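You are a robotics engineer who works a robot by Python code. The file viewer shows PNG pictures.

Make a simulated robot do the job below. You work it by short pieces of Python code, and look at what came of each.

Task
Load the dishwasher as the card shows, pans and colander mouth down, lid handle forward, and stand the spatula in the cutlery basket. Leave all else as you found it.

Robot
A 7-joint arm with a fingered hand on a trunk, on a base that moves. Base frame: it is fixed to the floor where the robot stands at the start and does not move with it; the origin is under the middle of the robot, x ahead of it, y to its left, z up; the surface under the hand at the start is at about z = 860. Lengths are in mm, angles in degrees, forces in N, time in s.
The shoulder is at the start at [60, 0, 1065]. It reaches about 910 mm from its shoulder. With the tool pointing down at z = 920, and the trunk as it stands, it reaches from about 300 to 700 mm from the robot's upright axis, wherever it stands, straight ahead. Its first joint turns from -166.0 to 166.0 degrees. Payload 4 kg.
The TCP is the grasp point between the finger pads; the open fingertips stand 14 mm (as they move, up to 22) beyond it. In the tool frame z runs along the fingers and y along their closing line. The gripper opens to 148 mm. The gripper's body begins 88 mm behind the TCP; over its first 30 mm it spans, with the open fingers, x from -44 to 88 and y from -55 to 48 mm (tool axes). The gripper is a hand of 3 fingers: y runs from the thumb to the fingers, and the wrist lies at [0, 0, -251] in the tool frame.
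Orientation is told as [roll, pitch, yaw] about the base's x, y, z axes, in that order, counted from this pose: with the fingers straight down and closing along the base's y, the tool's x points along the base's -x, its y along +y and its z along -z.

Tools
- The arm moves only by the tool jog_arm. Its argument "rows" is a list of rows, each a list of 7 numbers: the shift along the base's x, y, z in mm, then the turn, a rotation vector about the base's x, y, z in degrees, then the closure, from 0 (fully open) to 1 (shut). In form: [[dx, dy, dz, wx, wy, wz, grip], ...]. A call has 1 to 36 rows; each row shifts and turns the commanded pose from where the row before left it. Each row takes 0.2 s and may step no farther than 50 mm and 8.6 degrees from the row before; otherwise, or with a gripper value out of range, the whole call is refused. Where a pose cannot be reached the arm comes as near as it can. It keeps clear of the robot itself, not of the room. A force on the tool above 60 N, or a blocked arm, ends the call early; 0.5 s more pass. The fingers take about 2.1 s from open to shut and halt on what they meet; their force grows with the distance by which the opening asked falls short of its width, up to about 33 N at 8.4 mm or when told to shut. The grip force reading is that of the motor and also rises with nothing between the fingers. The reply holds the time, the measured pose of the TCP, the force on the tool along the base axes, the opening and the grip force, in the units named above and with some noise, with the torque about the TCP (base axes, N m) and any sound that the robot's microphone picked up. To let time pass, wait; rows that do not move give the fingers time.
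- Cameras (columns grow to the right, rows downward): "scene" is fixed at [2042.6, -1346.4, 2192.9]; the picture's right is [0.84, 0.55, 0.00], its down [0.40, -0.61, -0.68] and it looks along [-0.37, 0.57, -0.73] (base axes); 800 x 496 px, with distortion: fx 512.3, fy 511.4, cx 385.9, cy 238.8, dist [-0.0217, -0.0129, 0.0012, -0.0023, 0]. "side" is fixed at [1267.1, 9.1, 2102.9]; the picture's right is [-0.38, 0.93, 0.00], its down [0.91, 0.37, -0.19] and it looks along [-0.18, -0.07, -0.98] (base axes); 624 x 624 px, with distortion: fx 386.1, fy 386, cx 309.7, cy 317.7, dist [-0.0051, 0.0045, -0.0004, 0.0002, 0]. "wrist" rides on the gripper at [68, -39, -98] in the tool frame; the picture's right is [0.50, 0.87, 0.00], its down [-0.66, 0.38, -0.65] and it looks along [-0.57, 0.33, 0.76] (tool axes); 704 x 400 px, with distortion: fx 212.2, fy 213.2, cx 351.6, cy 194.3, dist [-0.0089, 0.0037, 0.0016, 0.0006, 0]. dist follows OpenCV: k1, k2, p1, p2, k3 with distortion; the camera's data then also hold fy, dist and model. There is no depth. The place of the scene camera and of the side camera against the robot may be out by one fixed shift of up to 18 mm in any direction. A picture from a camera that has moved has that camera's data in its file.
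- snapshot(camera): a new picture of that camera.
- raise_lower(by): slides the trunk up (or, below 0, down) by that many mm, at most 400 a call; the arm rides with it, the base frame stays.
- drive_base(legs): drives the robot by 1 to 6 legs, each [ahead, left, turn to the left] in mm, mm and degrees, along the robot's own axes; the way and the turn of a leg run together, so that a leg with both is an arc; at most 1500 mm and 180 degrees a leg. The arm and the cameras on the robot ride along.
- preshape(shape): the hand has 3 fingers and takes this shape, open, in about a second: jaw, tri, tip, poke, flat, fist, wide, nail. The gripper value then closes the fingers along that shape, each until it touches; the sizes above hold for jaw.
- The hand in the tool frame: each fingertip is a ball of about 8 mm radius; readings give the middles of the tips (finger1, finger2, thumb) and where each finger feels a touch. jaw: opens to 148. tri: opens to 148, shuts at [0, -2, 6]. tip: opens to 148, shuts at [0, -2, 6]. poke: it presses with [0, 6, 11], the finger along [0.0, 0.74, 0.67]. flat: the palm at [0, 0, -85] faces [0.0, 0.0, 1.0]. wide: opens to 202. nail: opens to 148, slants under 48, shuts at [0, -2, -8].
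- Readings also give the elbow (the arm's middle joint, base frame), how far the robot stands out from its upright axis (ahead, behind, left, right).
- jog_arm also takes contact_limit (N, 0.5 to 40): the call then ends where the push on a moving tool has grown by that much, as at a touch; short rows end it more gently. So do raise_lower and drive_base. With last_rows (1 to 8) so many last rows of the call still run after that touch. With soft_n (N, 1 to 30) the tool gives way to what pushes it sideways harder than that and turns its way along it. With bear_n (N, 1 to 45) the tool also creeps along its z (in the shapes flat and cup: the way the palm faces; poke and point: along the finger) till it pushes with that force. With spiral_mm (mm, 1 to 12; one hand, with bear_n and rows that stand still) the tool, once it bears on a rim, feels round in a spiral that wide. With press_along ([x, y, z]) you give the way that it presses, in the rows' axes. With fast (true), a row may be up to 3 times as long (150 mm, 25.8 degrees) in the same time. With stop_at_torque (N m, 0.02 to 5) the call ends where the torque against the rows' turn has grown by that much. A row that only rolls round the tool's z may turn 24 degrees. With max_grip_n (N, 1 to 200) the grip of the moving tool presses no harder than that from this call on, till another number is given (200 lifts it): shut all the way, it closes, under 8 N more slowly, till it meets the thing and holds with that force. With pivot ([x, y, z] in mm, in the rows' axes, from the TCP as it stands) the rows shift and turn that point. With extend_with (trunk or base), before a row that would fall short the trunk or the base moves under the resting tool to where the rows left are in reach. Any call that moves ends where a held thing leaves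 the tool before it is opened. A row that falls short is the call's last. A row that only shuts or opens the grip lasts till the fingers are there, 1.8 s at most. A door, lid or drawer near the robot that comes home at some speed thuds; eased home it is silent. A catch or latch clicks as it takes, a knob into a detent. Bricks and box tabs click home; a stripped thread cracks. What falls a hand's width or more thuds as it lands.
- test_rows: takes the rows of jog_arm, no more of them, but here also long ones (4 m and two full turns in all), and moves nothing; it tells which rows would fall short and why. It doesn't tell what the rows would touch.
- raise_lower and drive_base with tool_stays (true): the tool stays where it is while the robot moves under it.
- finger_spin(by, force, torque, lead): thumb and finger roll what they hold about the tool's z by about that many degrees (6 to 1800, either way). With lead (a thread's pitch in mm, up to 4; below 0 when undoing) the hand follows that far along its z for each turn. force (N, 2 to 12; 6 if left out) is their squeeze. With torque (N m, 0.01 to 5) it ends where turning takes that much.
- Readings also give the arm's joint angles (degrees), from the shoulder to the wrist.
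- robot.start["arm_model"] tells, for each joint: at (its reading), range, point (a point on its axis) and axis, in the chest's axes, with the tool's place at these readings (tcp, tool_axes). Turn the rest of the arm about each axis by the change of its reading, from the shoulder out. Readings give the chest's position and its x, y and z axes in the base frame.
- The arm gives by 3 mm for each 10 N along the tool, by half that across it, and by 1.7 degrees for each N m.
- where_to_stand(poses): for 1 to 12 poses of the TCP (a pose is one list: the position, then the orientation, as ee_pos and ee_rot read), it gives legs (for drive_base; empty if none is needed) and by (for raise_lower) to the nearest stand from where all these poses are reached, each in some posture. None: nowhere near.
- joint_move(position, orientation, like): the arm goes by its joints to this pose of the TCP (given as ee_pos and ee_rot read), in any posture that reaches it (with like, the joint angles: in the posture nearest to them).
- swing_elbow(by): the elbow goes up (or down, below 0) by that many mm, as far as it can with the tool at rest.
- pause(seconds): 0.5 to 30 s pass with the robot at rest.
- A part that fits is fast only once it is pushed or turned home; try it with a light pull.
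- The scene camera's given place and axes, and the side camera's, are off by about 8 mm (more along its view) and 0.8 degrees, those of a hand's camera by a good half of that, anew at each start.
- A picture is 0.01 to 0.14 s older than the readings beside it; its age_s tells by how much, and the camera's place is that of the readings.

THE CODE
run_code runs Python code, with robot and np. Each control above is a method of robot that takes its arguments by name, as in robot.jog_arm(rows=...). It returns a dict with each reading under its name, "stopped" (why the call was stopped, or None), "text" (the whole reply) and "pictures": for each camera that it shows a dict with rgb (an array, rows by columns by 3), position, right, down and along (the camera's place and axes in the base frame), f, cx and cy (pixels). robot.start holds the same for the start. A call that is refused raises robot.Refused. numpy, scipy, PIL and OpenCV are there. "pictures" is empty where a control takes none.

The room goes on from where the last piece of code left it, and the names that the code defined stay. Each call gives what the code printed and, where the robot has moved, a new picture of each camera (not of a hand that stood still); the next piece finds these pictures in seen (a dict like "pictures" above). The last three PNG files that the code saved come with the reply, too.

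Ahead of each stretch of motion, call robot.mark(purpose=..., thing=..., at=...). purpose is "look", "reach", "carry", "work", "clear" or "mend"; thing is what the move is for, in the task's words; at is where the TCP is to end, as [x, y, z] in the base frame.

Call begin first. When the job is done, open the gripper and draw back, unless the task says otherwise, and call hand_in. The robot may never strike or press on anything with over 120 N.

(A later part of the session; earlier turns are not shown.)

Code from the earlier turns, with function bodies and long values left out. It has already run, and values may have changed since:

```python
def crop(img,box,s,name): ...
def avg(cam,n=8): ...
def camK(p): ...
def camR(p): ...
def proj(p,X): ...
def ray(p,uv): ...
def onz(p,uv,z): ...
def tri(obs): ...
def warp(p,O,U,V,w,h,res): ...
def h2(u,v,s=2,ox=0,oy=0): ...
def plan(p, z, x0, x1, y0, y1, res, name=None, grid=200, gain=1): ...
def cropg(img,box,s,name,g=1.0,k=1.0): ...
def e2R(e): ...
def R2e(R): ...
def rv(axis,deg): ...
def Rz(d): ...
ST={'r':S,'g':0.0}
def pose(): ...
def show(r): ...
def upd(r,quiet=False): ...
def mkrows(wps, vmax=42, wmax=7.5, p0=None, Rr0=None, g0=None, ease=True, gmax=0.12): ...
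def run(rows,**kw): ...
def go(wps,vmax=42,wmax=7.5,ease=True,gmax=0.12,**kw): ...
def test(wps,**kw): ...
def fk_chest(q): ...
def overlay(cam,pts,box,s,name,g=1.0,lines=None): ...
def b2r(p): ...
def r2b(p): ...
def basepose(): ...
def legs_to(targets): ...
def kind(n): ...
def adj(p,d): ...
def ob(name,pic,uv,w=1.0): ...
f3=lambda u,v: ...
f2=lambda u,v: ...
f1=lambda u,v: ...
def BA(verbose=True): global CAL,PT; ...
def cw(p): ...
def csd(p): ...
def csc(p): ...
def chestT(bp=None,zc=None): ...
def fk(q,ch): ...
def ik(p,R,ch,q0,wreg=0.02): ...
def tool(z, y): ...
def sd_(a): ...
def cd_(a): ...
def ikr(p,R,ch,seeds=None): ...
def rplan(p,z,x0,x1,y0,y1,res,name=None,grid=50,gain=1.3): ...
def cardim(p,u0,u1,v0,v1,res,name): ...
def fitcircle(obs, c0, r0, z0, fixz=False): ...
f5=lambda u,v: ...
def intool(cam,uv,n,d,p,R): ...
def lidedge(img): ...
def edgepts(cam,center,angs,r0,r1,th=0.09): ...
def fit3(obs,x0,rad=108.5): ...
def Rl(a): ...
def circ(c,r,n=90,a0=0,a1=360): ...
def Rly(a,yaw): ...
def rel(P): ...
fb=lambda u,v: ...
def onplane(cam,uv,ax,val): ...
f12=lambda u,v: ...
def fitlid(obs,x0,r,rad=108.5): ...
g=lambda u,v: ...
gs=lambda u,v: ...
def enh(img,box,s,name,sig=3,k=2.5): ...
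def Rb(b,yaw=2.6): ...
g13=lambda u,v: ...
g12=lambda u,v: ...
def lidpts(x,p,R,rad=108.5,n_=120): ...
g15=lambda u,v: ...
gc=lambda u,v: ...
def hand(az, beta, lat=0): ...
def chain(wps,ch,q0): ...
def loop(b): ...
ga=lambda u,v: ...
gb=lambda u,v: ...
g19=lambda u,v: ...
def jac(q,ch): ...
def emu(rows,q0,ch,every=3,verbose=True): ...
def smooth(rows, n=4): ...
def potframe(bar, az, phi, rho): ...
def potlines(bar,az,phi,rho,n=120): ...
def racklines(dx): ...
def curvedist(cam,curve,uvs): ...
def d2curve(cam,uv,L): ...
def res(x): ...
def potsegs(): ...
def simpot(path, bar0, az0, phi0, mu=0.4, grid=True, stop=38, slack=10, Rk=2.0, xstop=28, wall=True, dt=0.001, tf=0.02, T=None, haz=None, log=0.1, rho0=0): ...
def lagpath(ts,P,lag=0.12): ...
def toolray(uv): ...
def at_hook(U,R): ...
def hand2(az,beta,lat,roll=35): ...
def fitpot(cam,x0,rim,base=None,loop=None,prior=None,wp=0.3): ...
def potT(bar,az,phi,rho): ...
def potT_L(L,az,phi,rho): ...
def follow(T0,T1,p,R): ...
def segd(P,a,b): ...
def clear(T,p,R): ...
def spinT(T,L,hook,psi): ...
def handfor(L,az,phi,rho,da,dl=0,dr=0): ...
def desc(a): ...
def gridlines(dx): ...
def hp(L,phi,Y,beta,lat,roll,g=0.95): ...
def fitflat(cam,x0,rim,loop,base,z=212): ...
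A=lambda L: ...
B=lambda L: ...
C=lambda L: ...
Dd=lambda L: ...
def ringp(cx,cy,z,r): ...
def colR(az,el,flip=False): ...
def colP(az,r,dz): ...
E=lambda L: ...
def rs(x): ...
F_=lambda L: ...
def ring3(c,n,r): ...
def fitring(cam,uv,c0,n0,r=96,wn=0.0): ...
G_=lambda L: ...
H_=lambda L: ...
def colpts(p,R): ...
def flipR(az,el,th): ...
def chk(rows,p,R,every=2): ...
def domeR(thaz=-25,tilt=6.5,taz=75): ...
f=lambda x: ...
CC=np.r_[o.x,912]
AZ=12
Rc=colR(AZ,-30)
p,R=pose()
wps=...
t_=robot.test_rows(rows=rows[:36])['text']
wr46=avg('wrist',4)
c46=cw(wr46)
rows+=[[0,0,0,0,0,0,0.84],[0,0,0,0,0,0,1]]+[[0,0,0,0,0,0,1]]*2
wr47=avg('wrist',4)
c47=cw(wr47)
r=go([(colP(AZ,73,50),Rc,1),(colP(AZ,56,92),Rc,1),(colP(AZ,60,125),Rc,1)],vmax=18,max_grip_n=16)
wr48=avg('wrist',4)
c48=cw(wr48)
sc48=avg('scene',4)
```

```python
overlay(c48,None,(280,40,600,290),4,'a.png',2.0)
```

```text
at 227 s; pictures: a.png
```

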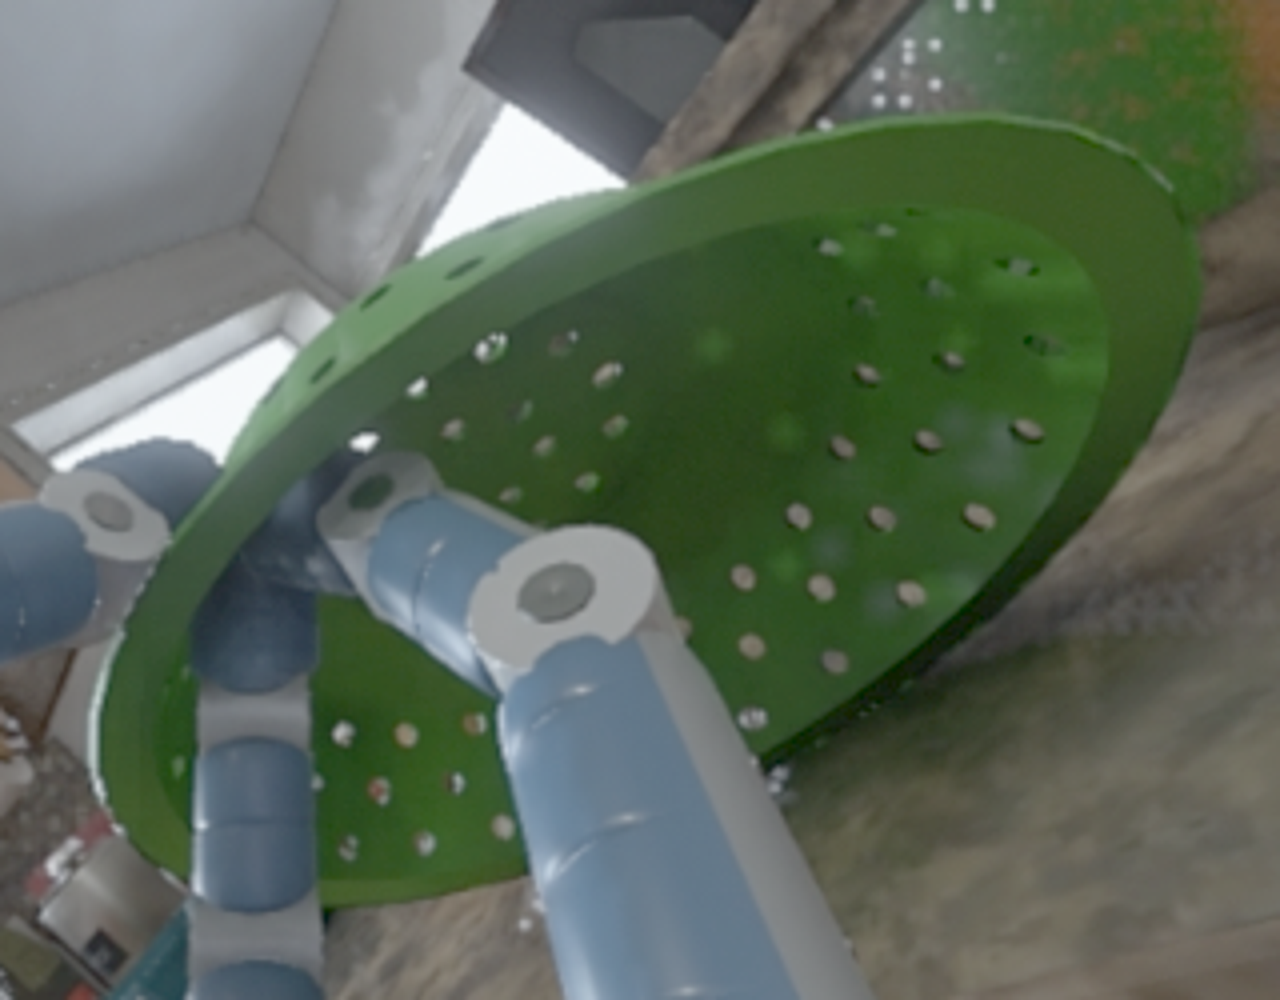

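```python
o48=np.array([h2(u,v,4,280,40) for u,v in [(225,483),(320,392),(440,305),(560,238),(680,182),(820,137),(980,118),(1100,143),(1175,200),(1202,280),(1180,375),(1110,495),(1000,607),(880,695),(770,768),(520,876),(420,897),(335,905),(180,880),(120,830),(96,750),(125,635),(170,550)]])
p,R=pose();c_,n_=fitring(c48,o48,r2b([1405,-562,975]),r2b([0.5,0.1,-0.85]))
cT=(c_-p)@R;nT=n_@R;P=ring3(c_,n_,96);print('low',b2r(P[np.argmin(P[:,2])]).round(1),'high in tool',((P[np.argmax(P[:,2])]-p)@R).round(1),'tilt',np.degrees(np.arccos(-n_[2])))
overlay(c48,None,(280,40,600,290),4,'a.png',2.0,lines=[P])
PC=np.array([1469.5,-632,327.])
def layP(az,tau,e,far=80,dz=0,cT=None):
    # hand pose for tilt tau, far wall edge (r=86) 'far' mm beyond the pot centre; pinch centre 14 mm up the wall
    ev=np.array([cd_(az),sd_(az),0]);up=np.array([0,0,1.]);u=ev*cd_(tau)+up*sd_(tau);v=-ev*sd_(tau)+up*cd_(tau)
    return PC-far*ev+[0,0,dz]+163*u+15*v
Rp=colR(36,-14);pp=layP(36,50,-14,dz=30)
print(pp)
w1=[(r2b([1560,-545,1062]),colR(16,-26),1),(r2b([1660,-520,1040]),colR(24,-20),1),(r2b([1690,-510,1000]),colR(28,-16),1)]
rows=smooth(mkrows(w1,vmax=36,ease=False),3);q=emu(rows,ST['r']['joint angles'],chestT(),3);chk(rows,p,R,2)
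rows2=mkrows([(r2b(pp),Rp,1)],p0=r2b([1690,-510,505]),Rr0=w1[-1][1],g0=1,vmax=30);q=emu(rows2,q,chestT([1642,80,-90.4],577),3)
for e_,tau in((8,23),(10,8),(32,6)):
    rows3=mkrows([(r2b(layP(36,tau,e_)),colR(36,e_),1)],p0=r2b(pp),Rr0=Rp,g0=1);emu(rows3,q,chestT([1642,80,-90.4],577),30)
```

```text
centre [1429.9 -556.   980.1] n [ 0.658  0.12  -0.743] rms 0.48 edge in tool [ -0.1 -18.3 -15.4] c tool [ 2.5 72.9 14.3] n tool [-0.022  0.311 -0.95 ]
low [1359.9 -569.8  915.8] high in tool [ -0.1 -18.3 -15.4] tilt 41.99679475705652
[1480.24675016 -624.19202897  491.50705837]
0 [1488. -547. 1041.] q [-34.  76. -43.  82. -78.  83. -32.] elb [1806. -270. 1124.] d 545.0 err 0.0
3 [1577. -539. 1059.] q [-44.  69. -40.  87. -77.  84. -35.] elb [1848. -230. 1165.] d 528.0 err 0.0
6 [1668. -515. 1025.] q [-53.  66. -34.  92. -74.  85. -33.] elb [1885. -187. 1179.] d 512.0 err 0.0
8 [1689. -508. 1000.] q [-55.  67. -32.  92. -73.  84. -31.] elb [1893. -179. 1175.] d 510.0 err 0.0
0 [1489. -548. 1041.] counter 8 pan 68 wrist [1702. -500.  918.]
2 [1544. -546. 1058.] counter 19 pan 117 wrist [1760. -486.  945.]
4 [1611. -534. 1055.] counter 999 pan 179 wrist [1828. -455.  956.]
6 [1669. -517. 1025.] counter 999 pan 235 wrist [1884. -415.  945.]
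8 [1690. -510. 1000.] counter 999 pan 257 wrist [1903. -397.  931.]
0 [1674. -517.  507.] q [-54.  67. -33.  93. -75.  82. -29.] elb [1889. -186.  682.] d 507.0 err 0.0
3 [1596. -560.  502.] q [-47.  68. -37.  95. -83.  72. -23.] elb [1860. -219.  675.] d 501.0 err 0.0
6 [1517. -603.  497.] q [-38.  71. -41.  92. -93.  64. -16.] elb [1823. -254.  659.] d 511.0 err 0.0
8 [1479. -624.  494.] q [-34.  73. -43.  89. -97.  60. -13.] elb [1801. -270.  648.] d 522.0 err 0.0
0 [1487. -618.  478.] q [-34.  72. -41.  91. -97.  58. -13.] elb [1805. -266.  657.] d 515.0 err 0.0
3 [1520. -594.  407.] q [-35.  66. -34.  97. -93.  48. -17.] elb [1807. -253.  689.] d 493.0 err 0.0
0 [1487. -618.  477.] q [-34.  72. -41.  90. -96.  58. -13.] elb [1805. -267.  652.] d 517.0 err 0.0
4 [1533. -585.  367.] q [-35.  69. -31.  96. -92.  49. -16.] elb [1812. -258.  669.] d 497.0 err 0.0
0 [1483. -621.  484.] q [-34.  72. -42.  91. -97.  58. -14.] elb [1803. -267.  658.] d 516.0 err 0.0
7 [1534. -584.  362.] q [-27.  56. -25.  97. -82.  33. -37.] elb [1759. -253.  741.] d 490.0 err 0.0
at 227 s; pictures: a.png
```

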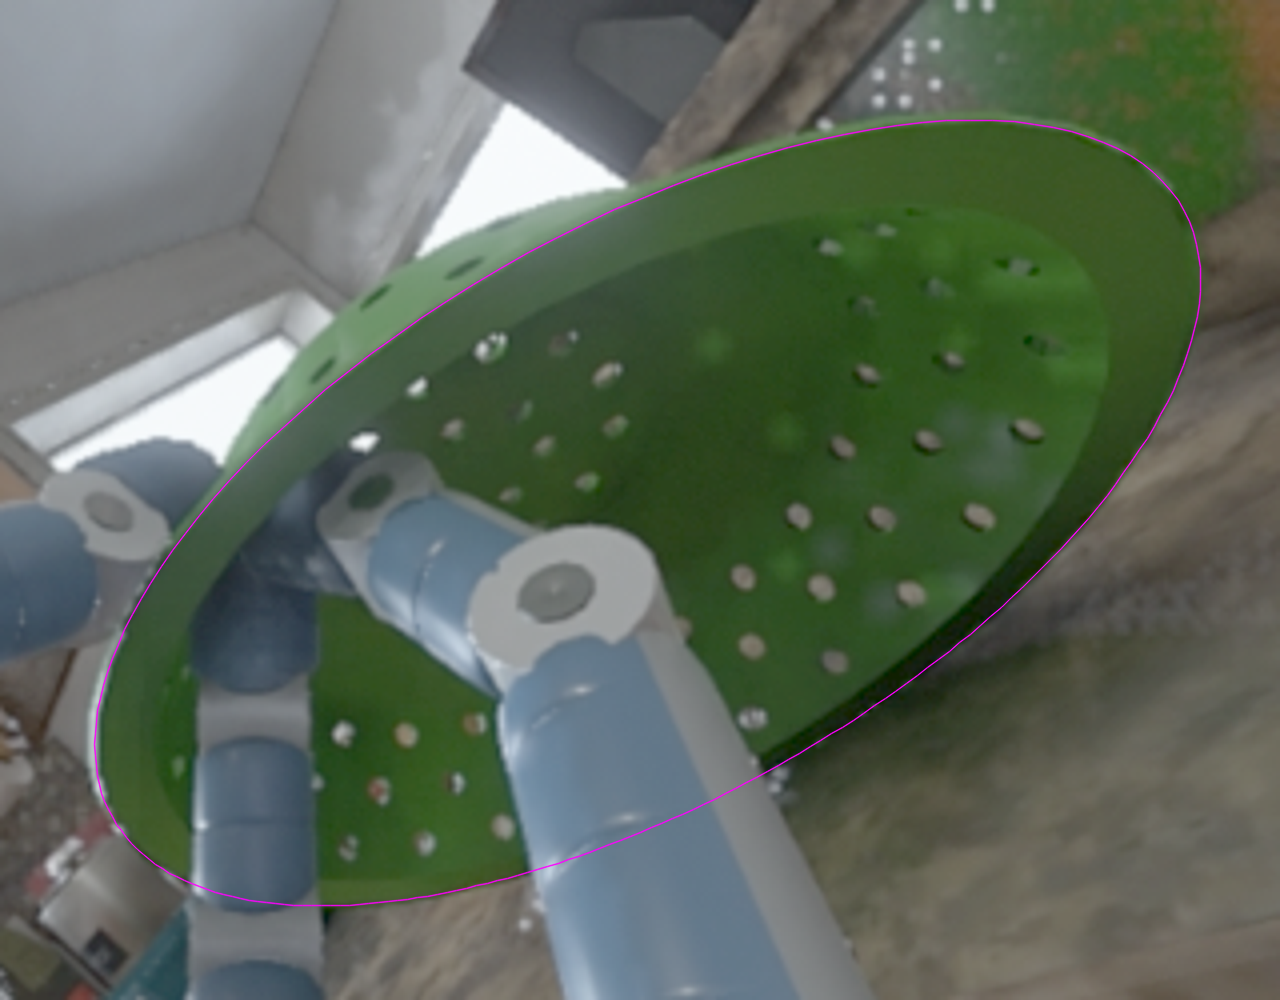

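```python
w1=[(r2b([1500,-550,1062]),colR(13,-29),1),(r2b([1575,-540,1072]),colR(17,-26),1),(r2b([1660,-520,1045]),colR(24,-22),1),(r2b([1690,-510,1005]),colR(28,-20),1)]
rows=smooth(mkrows(w1,vmax=34,ease=False),3)
r=run(rows)
r=upd(robot.raise_lower(by=-400),True);r=upd(robot.raise_lower(by=-90),True)
Rp=colR(36,-20);P=ring3(Rp@cT,Rp@nT,86);low=P[np.argmin(P[:,2])]
ev=np.array([cd_(36),sd_(36),0]);pp=r2b(PC-76*ev+[0,0,32])-low;print(b2r(pp),b2r(pose()[0]))
rows=smooth(mkrows([(r2b([1590,-555,515]),colR(33,-20),1),(pp,Rp,1)],vmax=32,ease=False),3);t_=robot.test_rows(rows=rows)['text'];print(t_)
if 'every row' in t_: r=run(rows)
print(r['fingertips'])
wr49=avg('wrist',4);c49=cw(wr49);sc49=avg('scene',4);p,R=pose()
e=np.array([cd_(-10),sd_(-10),0]);Lpot=potlines(np.r_[PC[:2],212]+135*e,-10,90,0)
overlay(c49,None,(0,0,704,400),2,'a.png',1.8,lines=[ring3(p+R@cT,R@nT,96)]+Lpot);overlay(csc(sc49),None,(320,290,520,470),5,'b.png',1.7,lines=[ring3(p+R@cT,R@nT,96)]+Lpot)
```

```text
t 229.3 stop: None pos [1734.6, -329.5, 1006.5] rot [-110.2, 0.1, -56.1] F [-0.3, -0.4, -1.1] M [0.01, -0.05, 0.04] open 5.4 gf 16.4
  q [-55.6, 69.0, -33.4, 91.3, -73.9, 86.1, -30.2] elbow [1907.4, 19.4, 1161.9] base [1626.0, 251.5, -84.5] trunk [-505.0, 85.0]
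   {'touch': [None, None, [0.0, -7.9, 3.8]], "joints allow a turn about the tool's z of": [250.0, -140.0], 'stops so far': 1}
[1484.3079716  -626.08532378  490.26645037] [1691.13728289 -510.16672807  516.8       ]
every row is in reach
fingertips at the last pose, as now bent (base frame): [[1533.0, -466.0, 490.0], [1540.0, -474.0, 490.0], [1540.0, -467.0, 503.0]]
t 239.1 stop: None pos [1539.6, -464.6, 489.9] rot [-110.2, -0.1, -47.9] F [0.3, -0.2, -0.1] M [0.05, -0.04, -0.01] open 5.4 gf 16.1
  q [-32.5, 79.4, -43.3, 84.5, -95.5, 65.6, -11.3] elbow [1820.1, -90.3, 619.2] base [1626.0, 251.5, -84.5] trunk [-15.0, 575.0]
   {'touch': [None, None, [0.3, -7.7, 4.3]], "joints allow a turn about the tool's z of": [180.0, -160.0], 'stops so far': 1}
[[4.9, 1.0, 4.8], [-4.4, 1.1, 5.6], [0.0, -12.8, 5.7]]
at 239 s; pictures: scene, wrist, side, a.png, b.png
```

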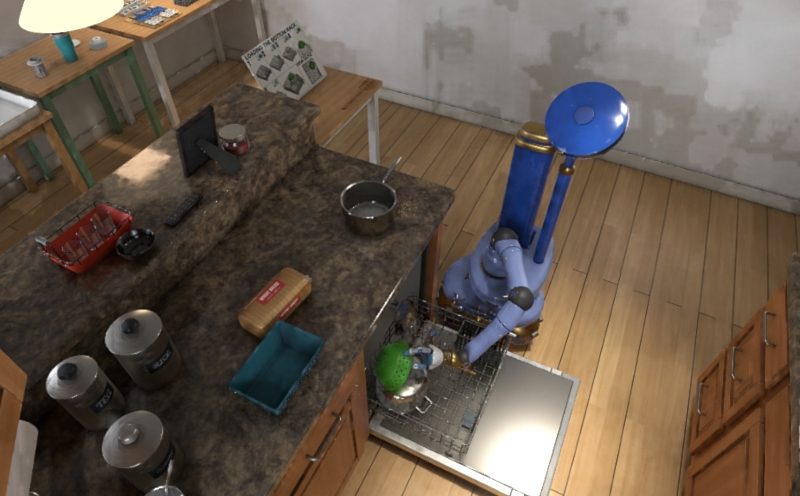

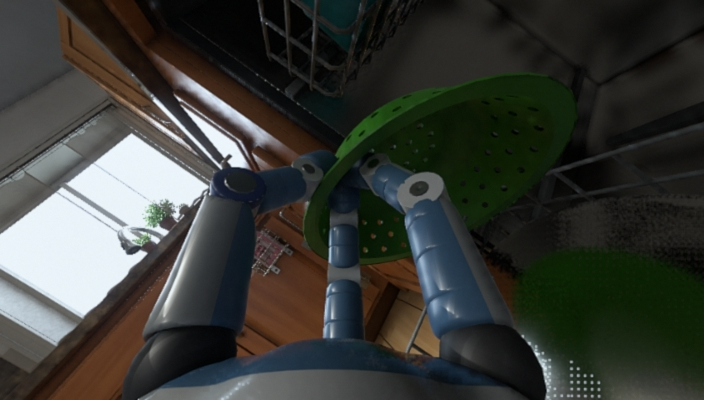

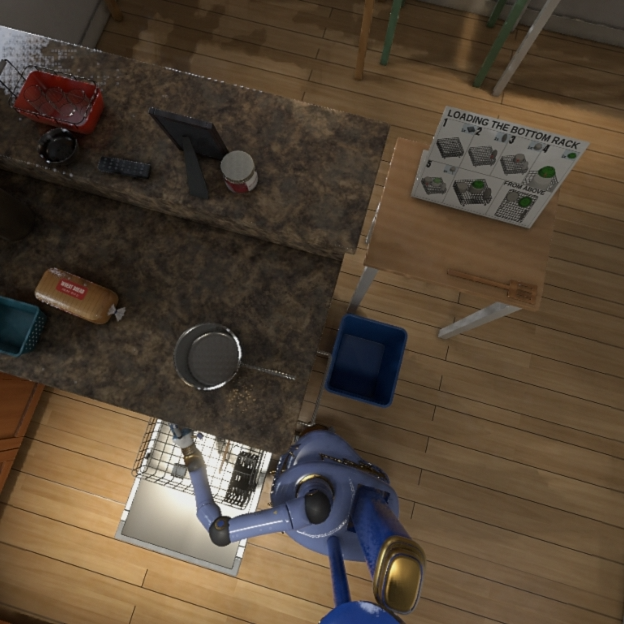

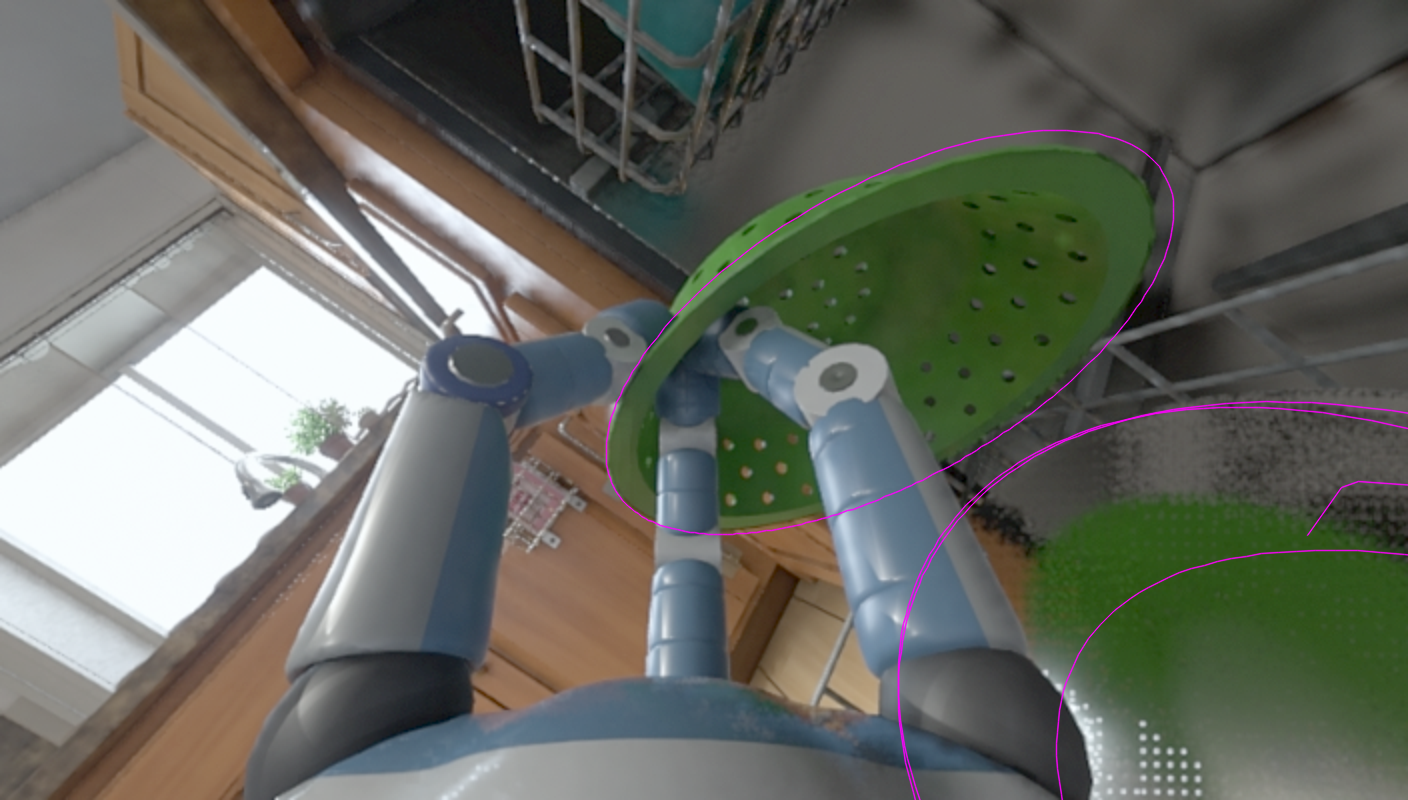

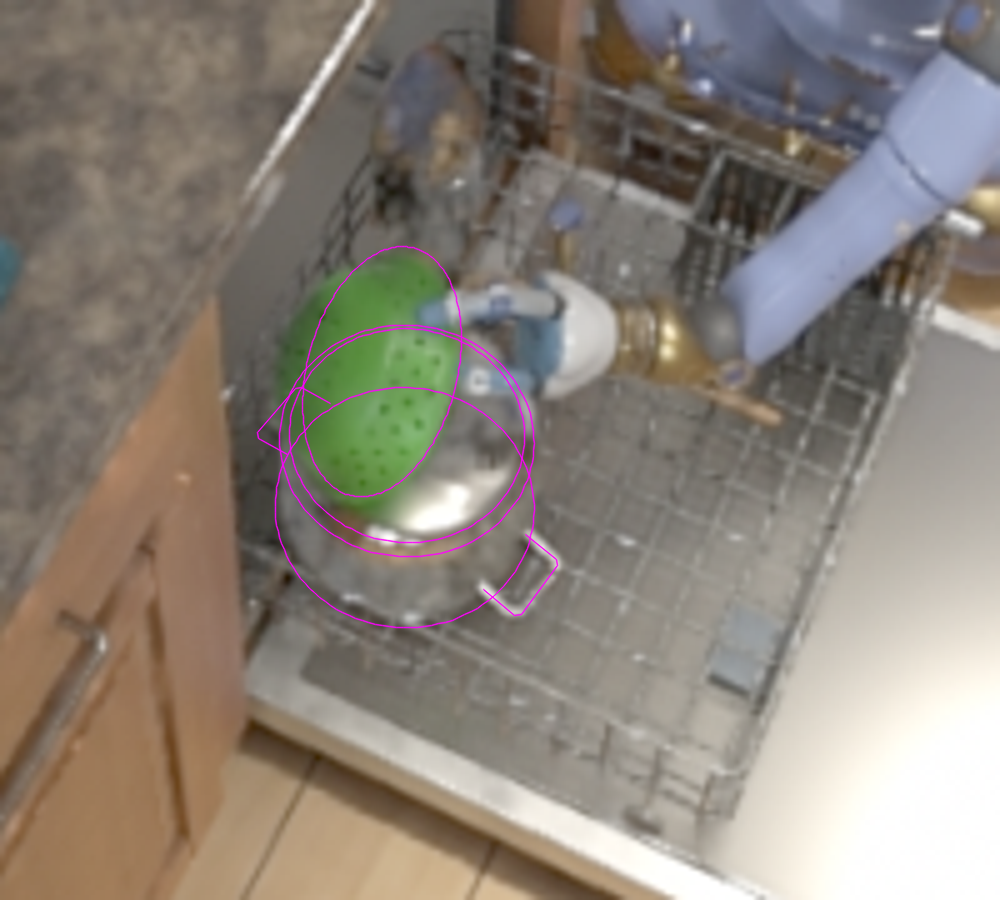

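```python
o49=np.array([h2(*q) for q in [(672,318),(720,277),(790,228),(870,187),(960,155),(1050,147),(1120,163),(1152,205),(1150,255),(1120,318),(1060,385),(985,445),(945,465),(815,514),(770,524),(725,528),(650,520),(618,495),(608,450),(620,400),(645,350)]])
c_,n_=fitring(c49,o49,p+R@cT,R@nT);cT=(c_-p)@R;nT=n_@R
P=ring3(c_,n_,86);lo=b2r(P[np.argmin(P[:,2])]);print('low',lo.round(1),'rel pot',(lo-PC)@ev,(lo-PC)@[-ev[1],ev[0],0],'tilt',np.degrees(np.arccos(-n_[2])),'az',np.degrees(np.arctan2(*b2r(n_)[[1,0]])))
pin=p+R@[0,-6,5];u_=(c_-r2b(lo))/np.linalg.norm(c_-r2b(lo));print('pinch from far edge',(pin-r2b(lo))@u_,-(pin-r2b(lo))@n_, 'lat',(b2r(pin)-PC)@[-ev[1],ev[0],0])
overlay(c49,None,(0,0,704,400),2,'a.png',1.8,lines=[ring3(c_,n_,96),ringp(PC[0],PC[1],327,94),ringp(PC[0],PC[1],320,101)])
```

```text
centre [1449.4 -648.3  426.6] n [ 0.655  0.437 -0.616] rms 0.93 edge in tool [  0.5 165.2  46.7] c tool [-0.8 73.8 17.3] n tool [-0.031  0.307 -0.951]
low [1406.  -678.6  358.9] rel pot -78.8033641581028 -0.402906013099137 tilt 51.95547611698528 az 33.732716798622015
pinch from far edge 165.6901936769408 12.801689626351585 lat -0.40113157304792496
at 239 s; pictures: a.png
```

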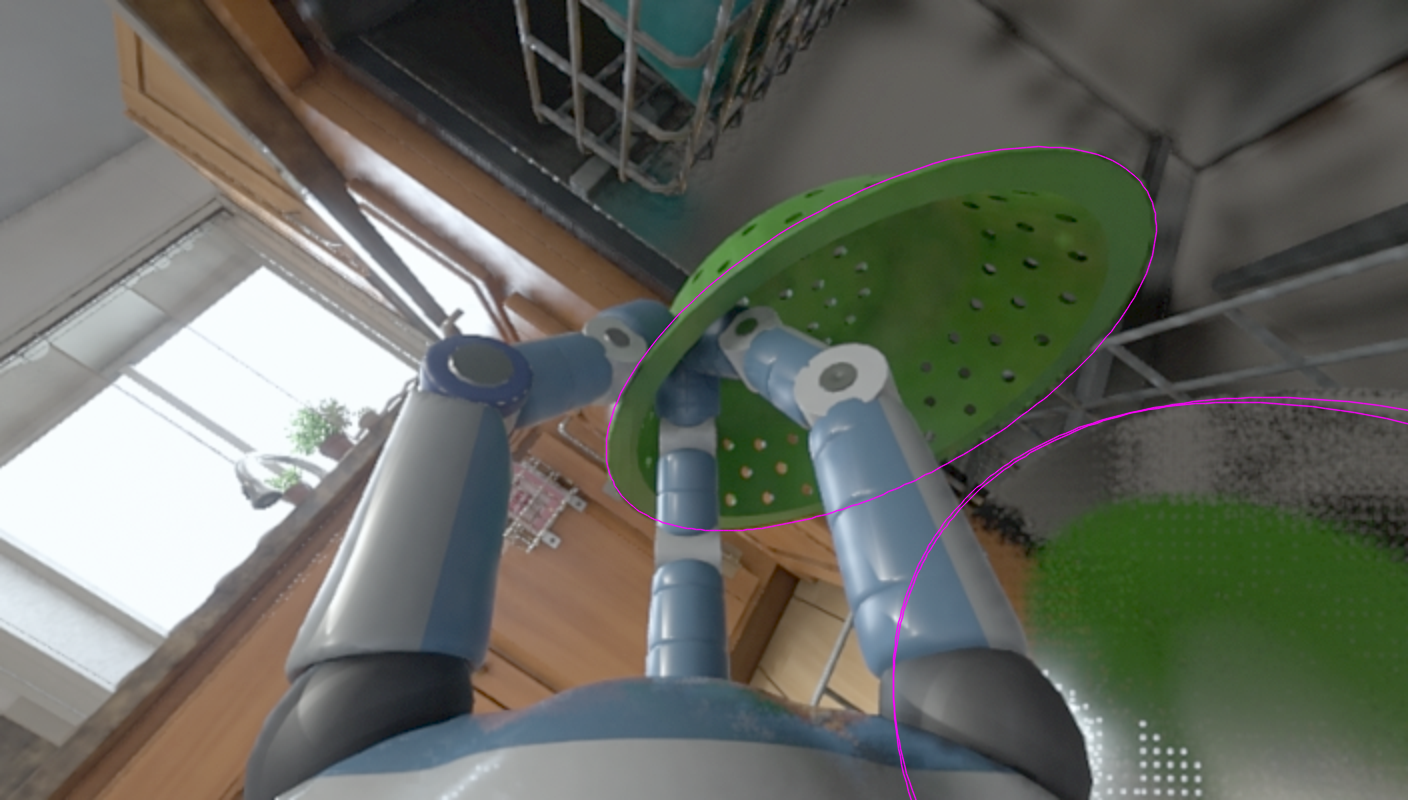

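```python
def layT(tau,e,far=76,dz=0,py=-7,az=36):
    ev=np.array([cd_(az),sd_(az),0]);up=np.array([0,0,1.]);u=ev*cd_(tau)+up*sd_(tau);v=-ev*sd_(tau)+up*cd_(tau)
    Rh=colR(az,e);return r2b(PC-far*ev+[0,0,dz]+165.7*u+12.8*v)-Rh@[0,py,5],Rh,1
robot.mark(purpose='carry',thing='colander',at=layT(8,10)[0].tolist())
r=go([layT(51,-20,dz=10,py=-6),layT(47,-18,py=-6)],vmax=12)
rows=smooth(mkrows([layT(36,-10),layT(24,-3,py=-8)],vmax=12,wmax=3,ease=False),2)
r=run(rows,max_grip_n=5);print(r['fingertips'])
wr50=avg('wrist',4);c50=cw(wr50);sc50=avg('scene',4);p,R=pose()
def ringTau(tau,far=76):
    u=ev*cd_(tau)+np.array([0,0,sd_(tau)]);v=-ev*sd_(tau)+np.array([0,0,cd_(tau)]);return r2b(PC-far*ev+86*u),r2b(-v)
cc,nn=ringTau(24)
overlay(c50,None,(0,0,704,400),2,'a.png',1.8,lines=[ring3(cc,nn,96),ringp(PC[0],PC[1],327,94)]);overlay(csc(sc50),None,(340,320,480,440),7,'b.png',1.7,lines=[ring3(cc,nn,96)])
```

```text
t 240.6 stop: None pos [1550.9, -456.2, 449.4] rot [-107.7, -0.1, -47.7] F [0.0, 0.9, -0.9] M [-0.02, 0.03, 0.01] open 5.5 gf 16.1
  q [-33.1, 82.2, -40.6, 83.6, -93.5, 66.3, -10.7] elbow [1824.8, -85.0, 603.4] base [1626.0, 251.5, -84.5] trunk [-15.0, 575.0]
   {'touch': [None, None, [-0.3, -6.5, 5.6]], "joints allow a turn about the tool's z of": [180.0, -160.0], 'stops so far': 1}
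t 242.6 stop: None pos [1582.6, -425.1, 397.5] rot [-93.4, 0.0, -47.8] F [-1.3, -0.7, 0.6] M [-0.14, 0.22, -0.04] open 6.3 gf 5.4
  q [-37.0, 75.7, -34.2, 92.0, -91.7, 59.2, -11.7] elbow [1843.2, -68.1, 634.9] base [1626.0, 251.5, -84.5] trunk [-15.0, 575.0]
   {'touch': [None, [-20.9, 6.0, -8.3], [1.5, -11.3, 9.0]], "joints allow a turn about the tool's z of": [180.0, -160.0], 'stops so far': 1}
[[5.6, 4.2, 6.9], [-4.7, 5.4, 7.7], [1.3, -15.4, 4.1]]
at 243 s; pictures: scene, wrist, side, a.png, b.png
```

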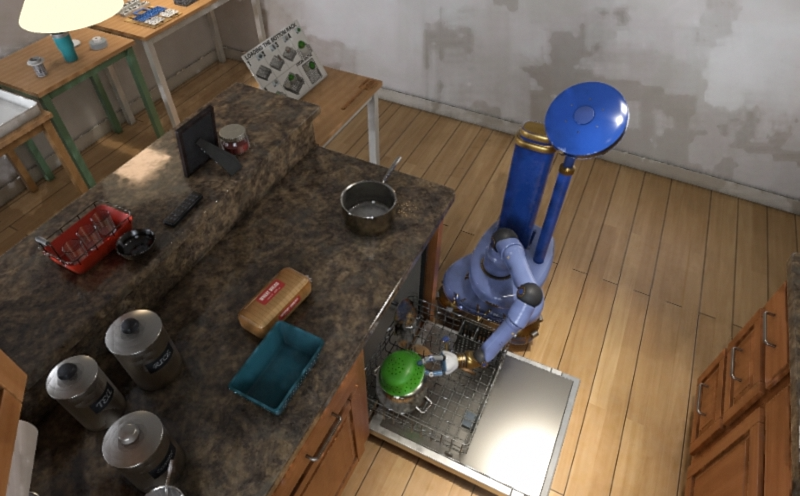

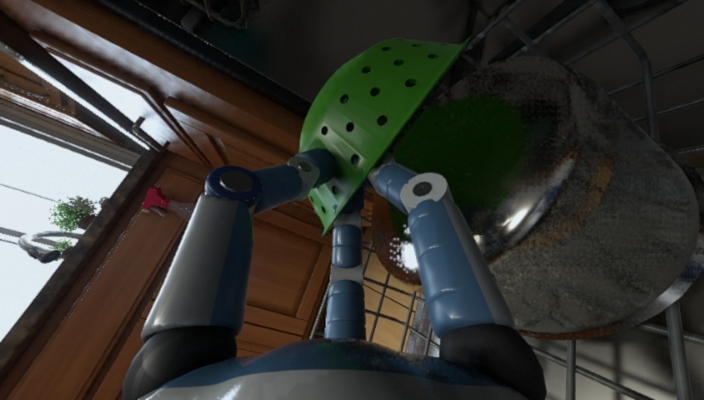

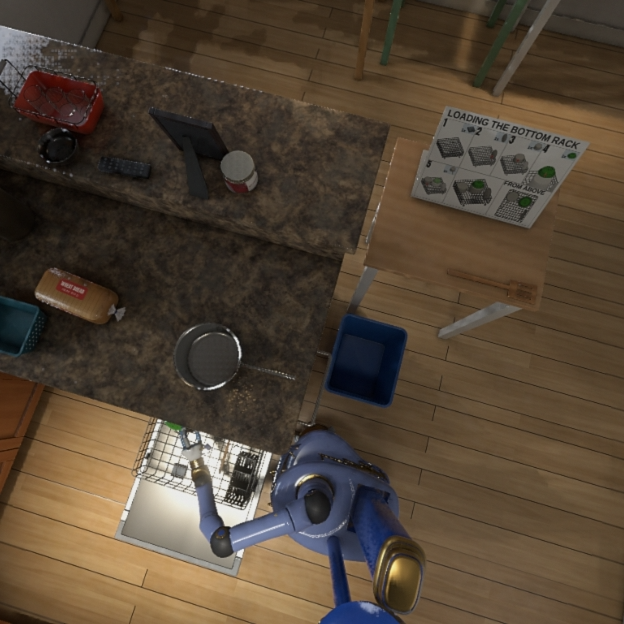

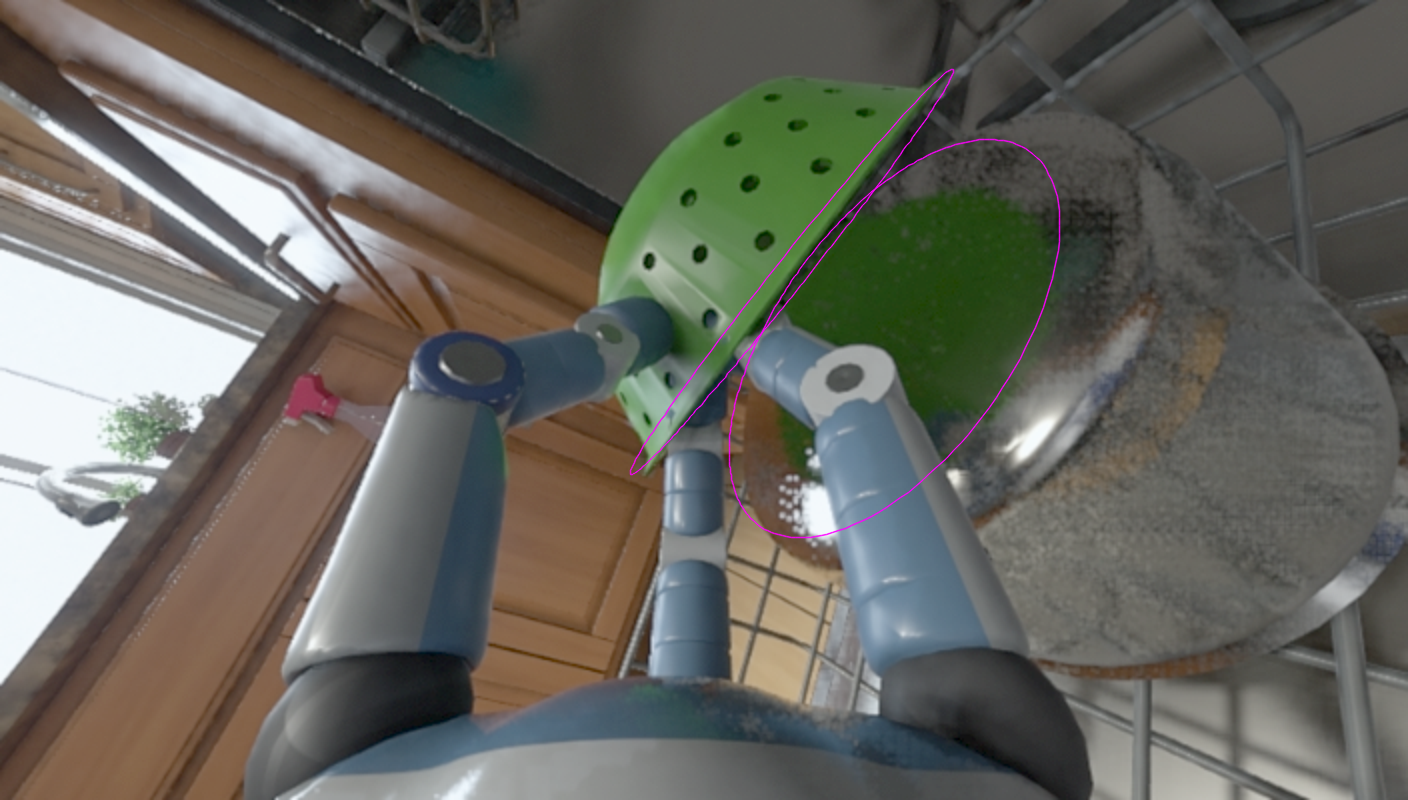

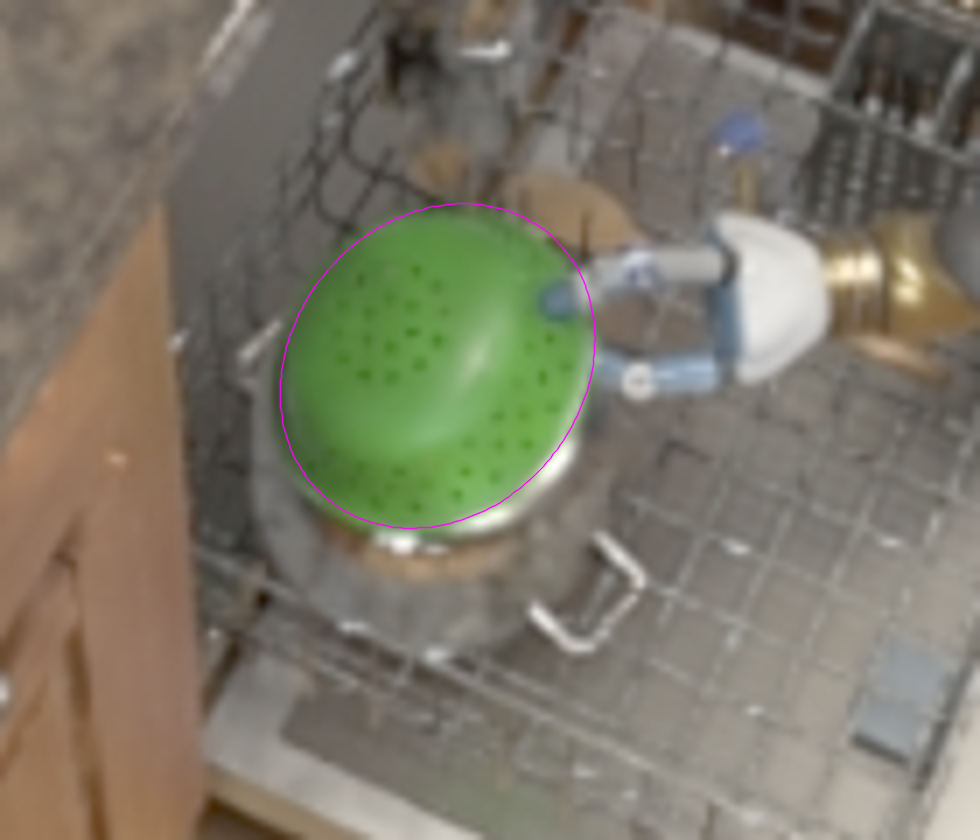

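```python
overlay(c50,None,(280,20,704,360),3.3,'a.png',1.8,lines=[ringp(PC[0],PC[1],z,r_) for z,r_ in((327,87),(323,97),(313,101),(260,101),(210,101),(203,108))])
```

```text
at 243 s; pictures: a.png
```

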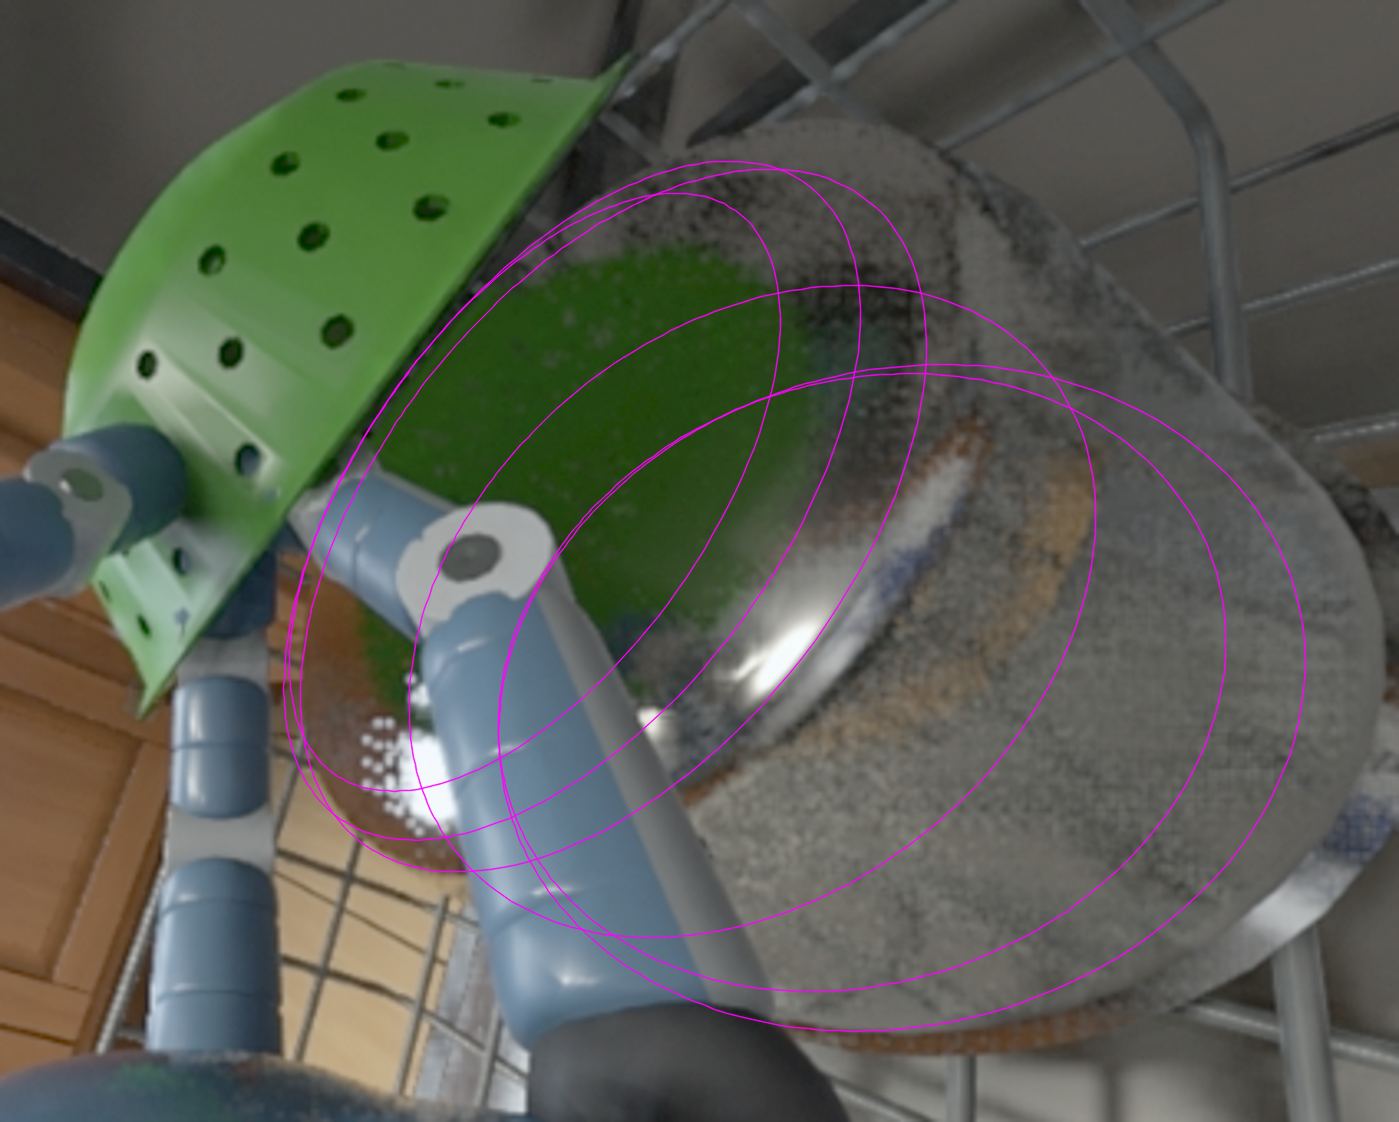

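```python
W=cw(avg('wrist')); S=csd(avg('side')); C=csc(avg('scene'))
pot=[ringp(PC[0],PC[1],327,87),ringp(PC[0],PC[1],313,101),ringp(PC[0],PC[1],215,101)]
overlay(W,None,(0,0,704,400),2,'w.png',1.5,pot)
u=proj(S,r2b([PC]))[0];print(u)
overlay(S,None,(int(u[0]-70),int(u[1]-70),int(u[0]+90),int(u[1]+90)),6,'s.png',1.5,pot)
u=proj(C,r2b([PC]))[0];print(u)
overlay(C,None,(int(u[0]-80),int(u[1]-70),int(u[0]+100),int(u[1]+70)),6,'c.png',1.5,pot)
```

```text
[186.53457881 407.97925766]
[400.90346243 375.60793194]
at 243 s; pictures: w.png, s.png, c.png
```

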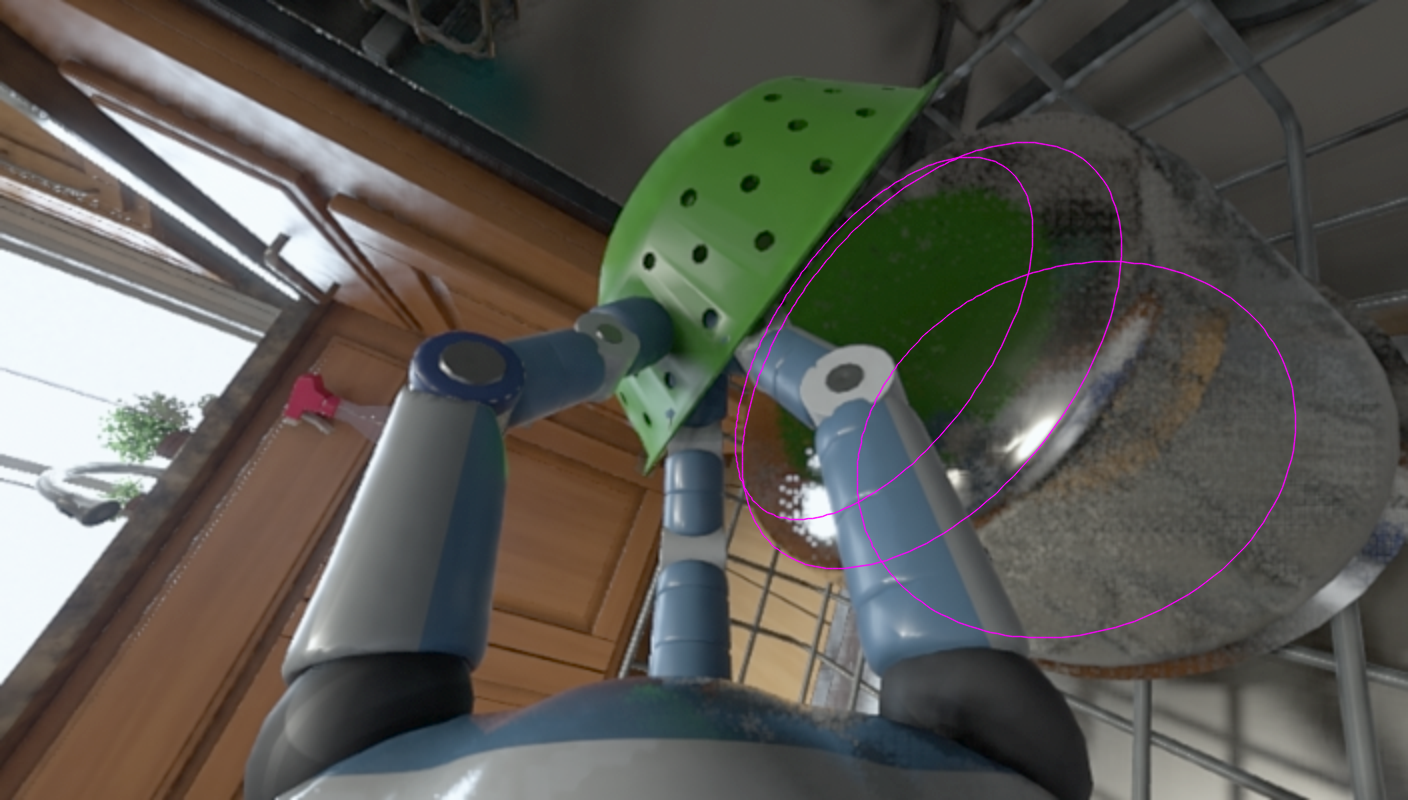

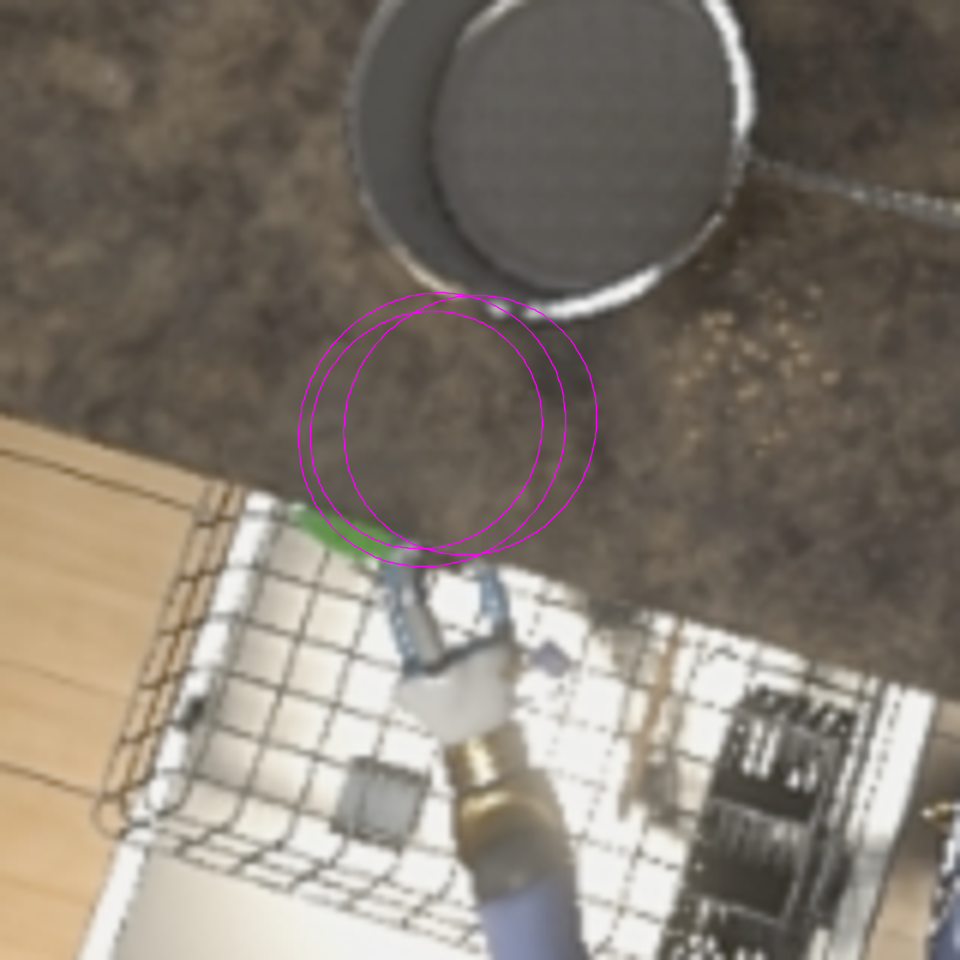

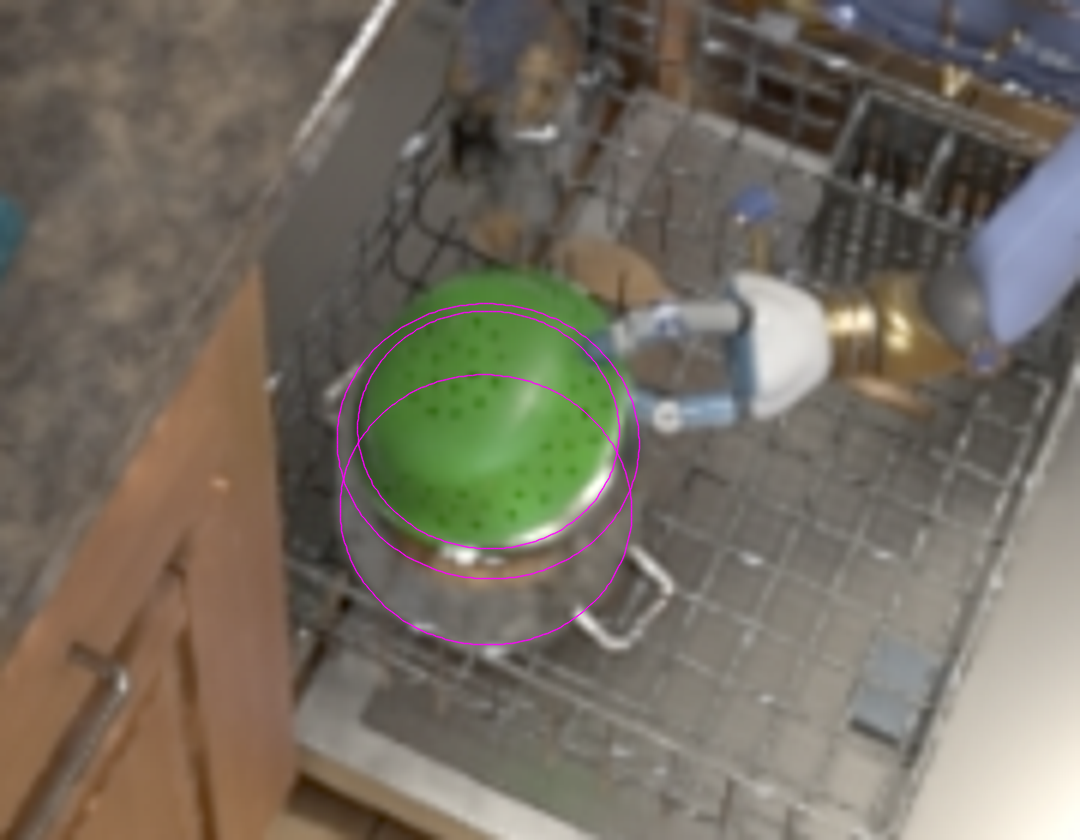

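```python
print(CAL)
overlay(W,None,(352,0,704,400),3.5,'w.png',1.6,gridlines(0))
overlay(W,None,(352,0,704,400),3.5,'w2.png',1.6,None)
u=proj(C,r2b([PC]))[0]
overlay(C,None,(int(u[0]-80),int(u[1]-70),int(u[0]+130),int(u[1]+110)),5,'c.png',1.5,gridlines(0)+racklines(0))
```

```text
{'w': array([ 2.78468112,  2.33692059,  1.84458316, -0.16971452, -0.10429846,  0.04577914]), 'sd': array([12.17436246, -1.45224322, -6.63926074, -0.06001917,  0.0217483 , -0.42317878]), 'sc': array([-6.56621572, -5.41102186,  7.55289992, -0.08992176,  0.15961001, -0.37724344])}
at 243 s; pictures: w.png, w2.png, c.png
```

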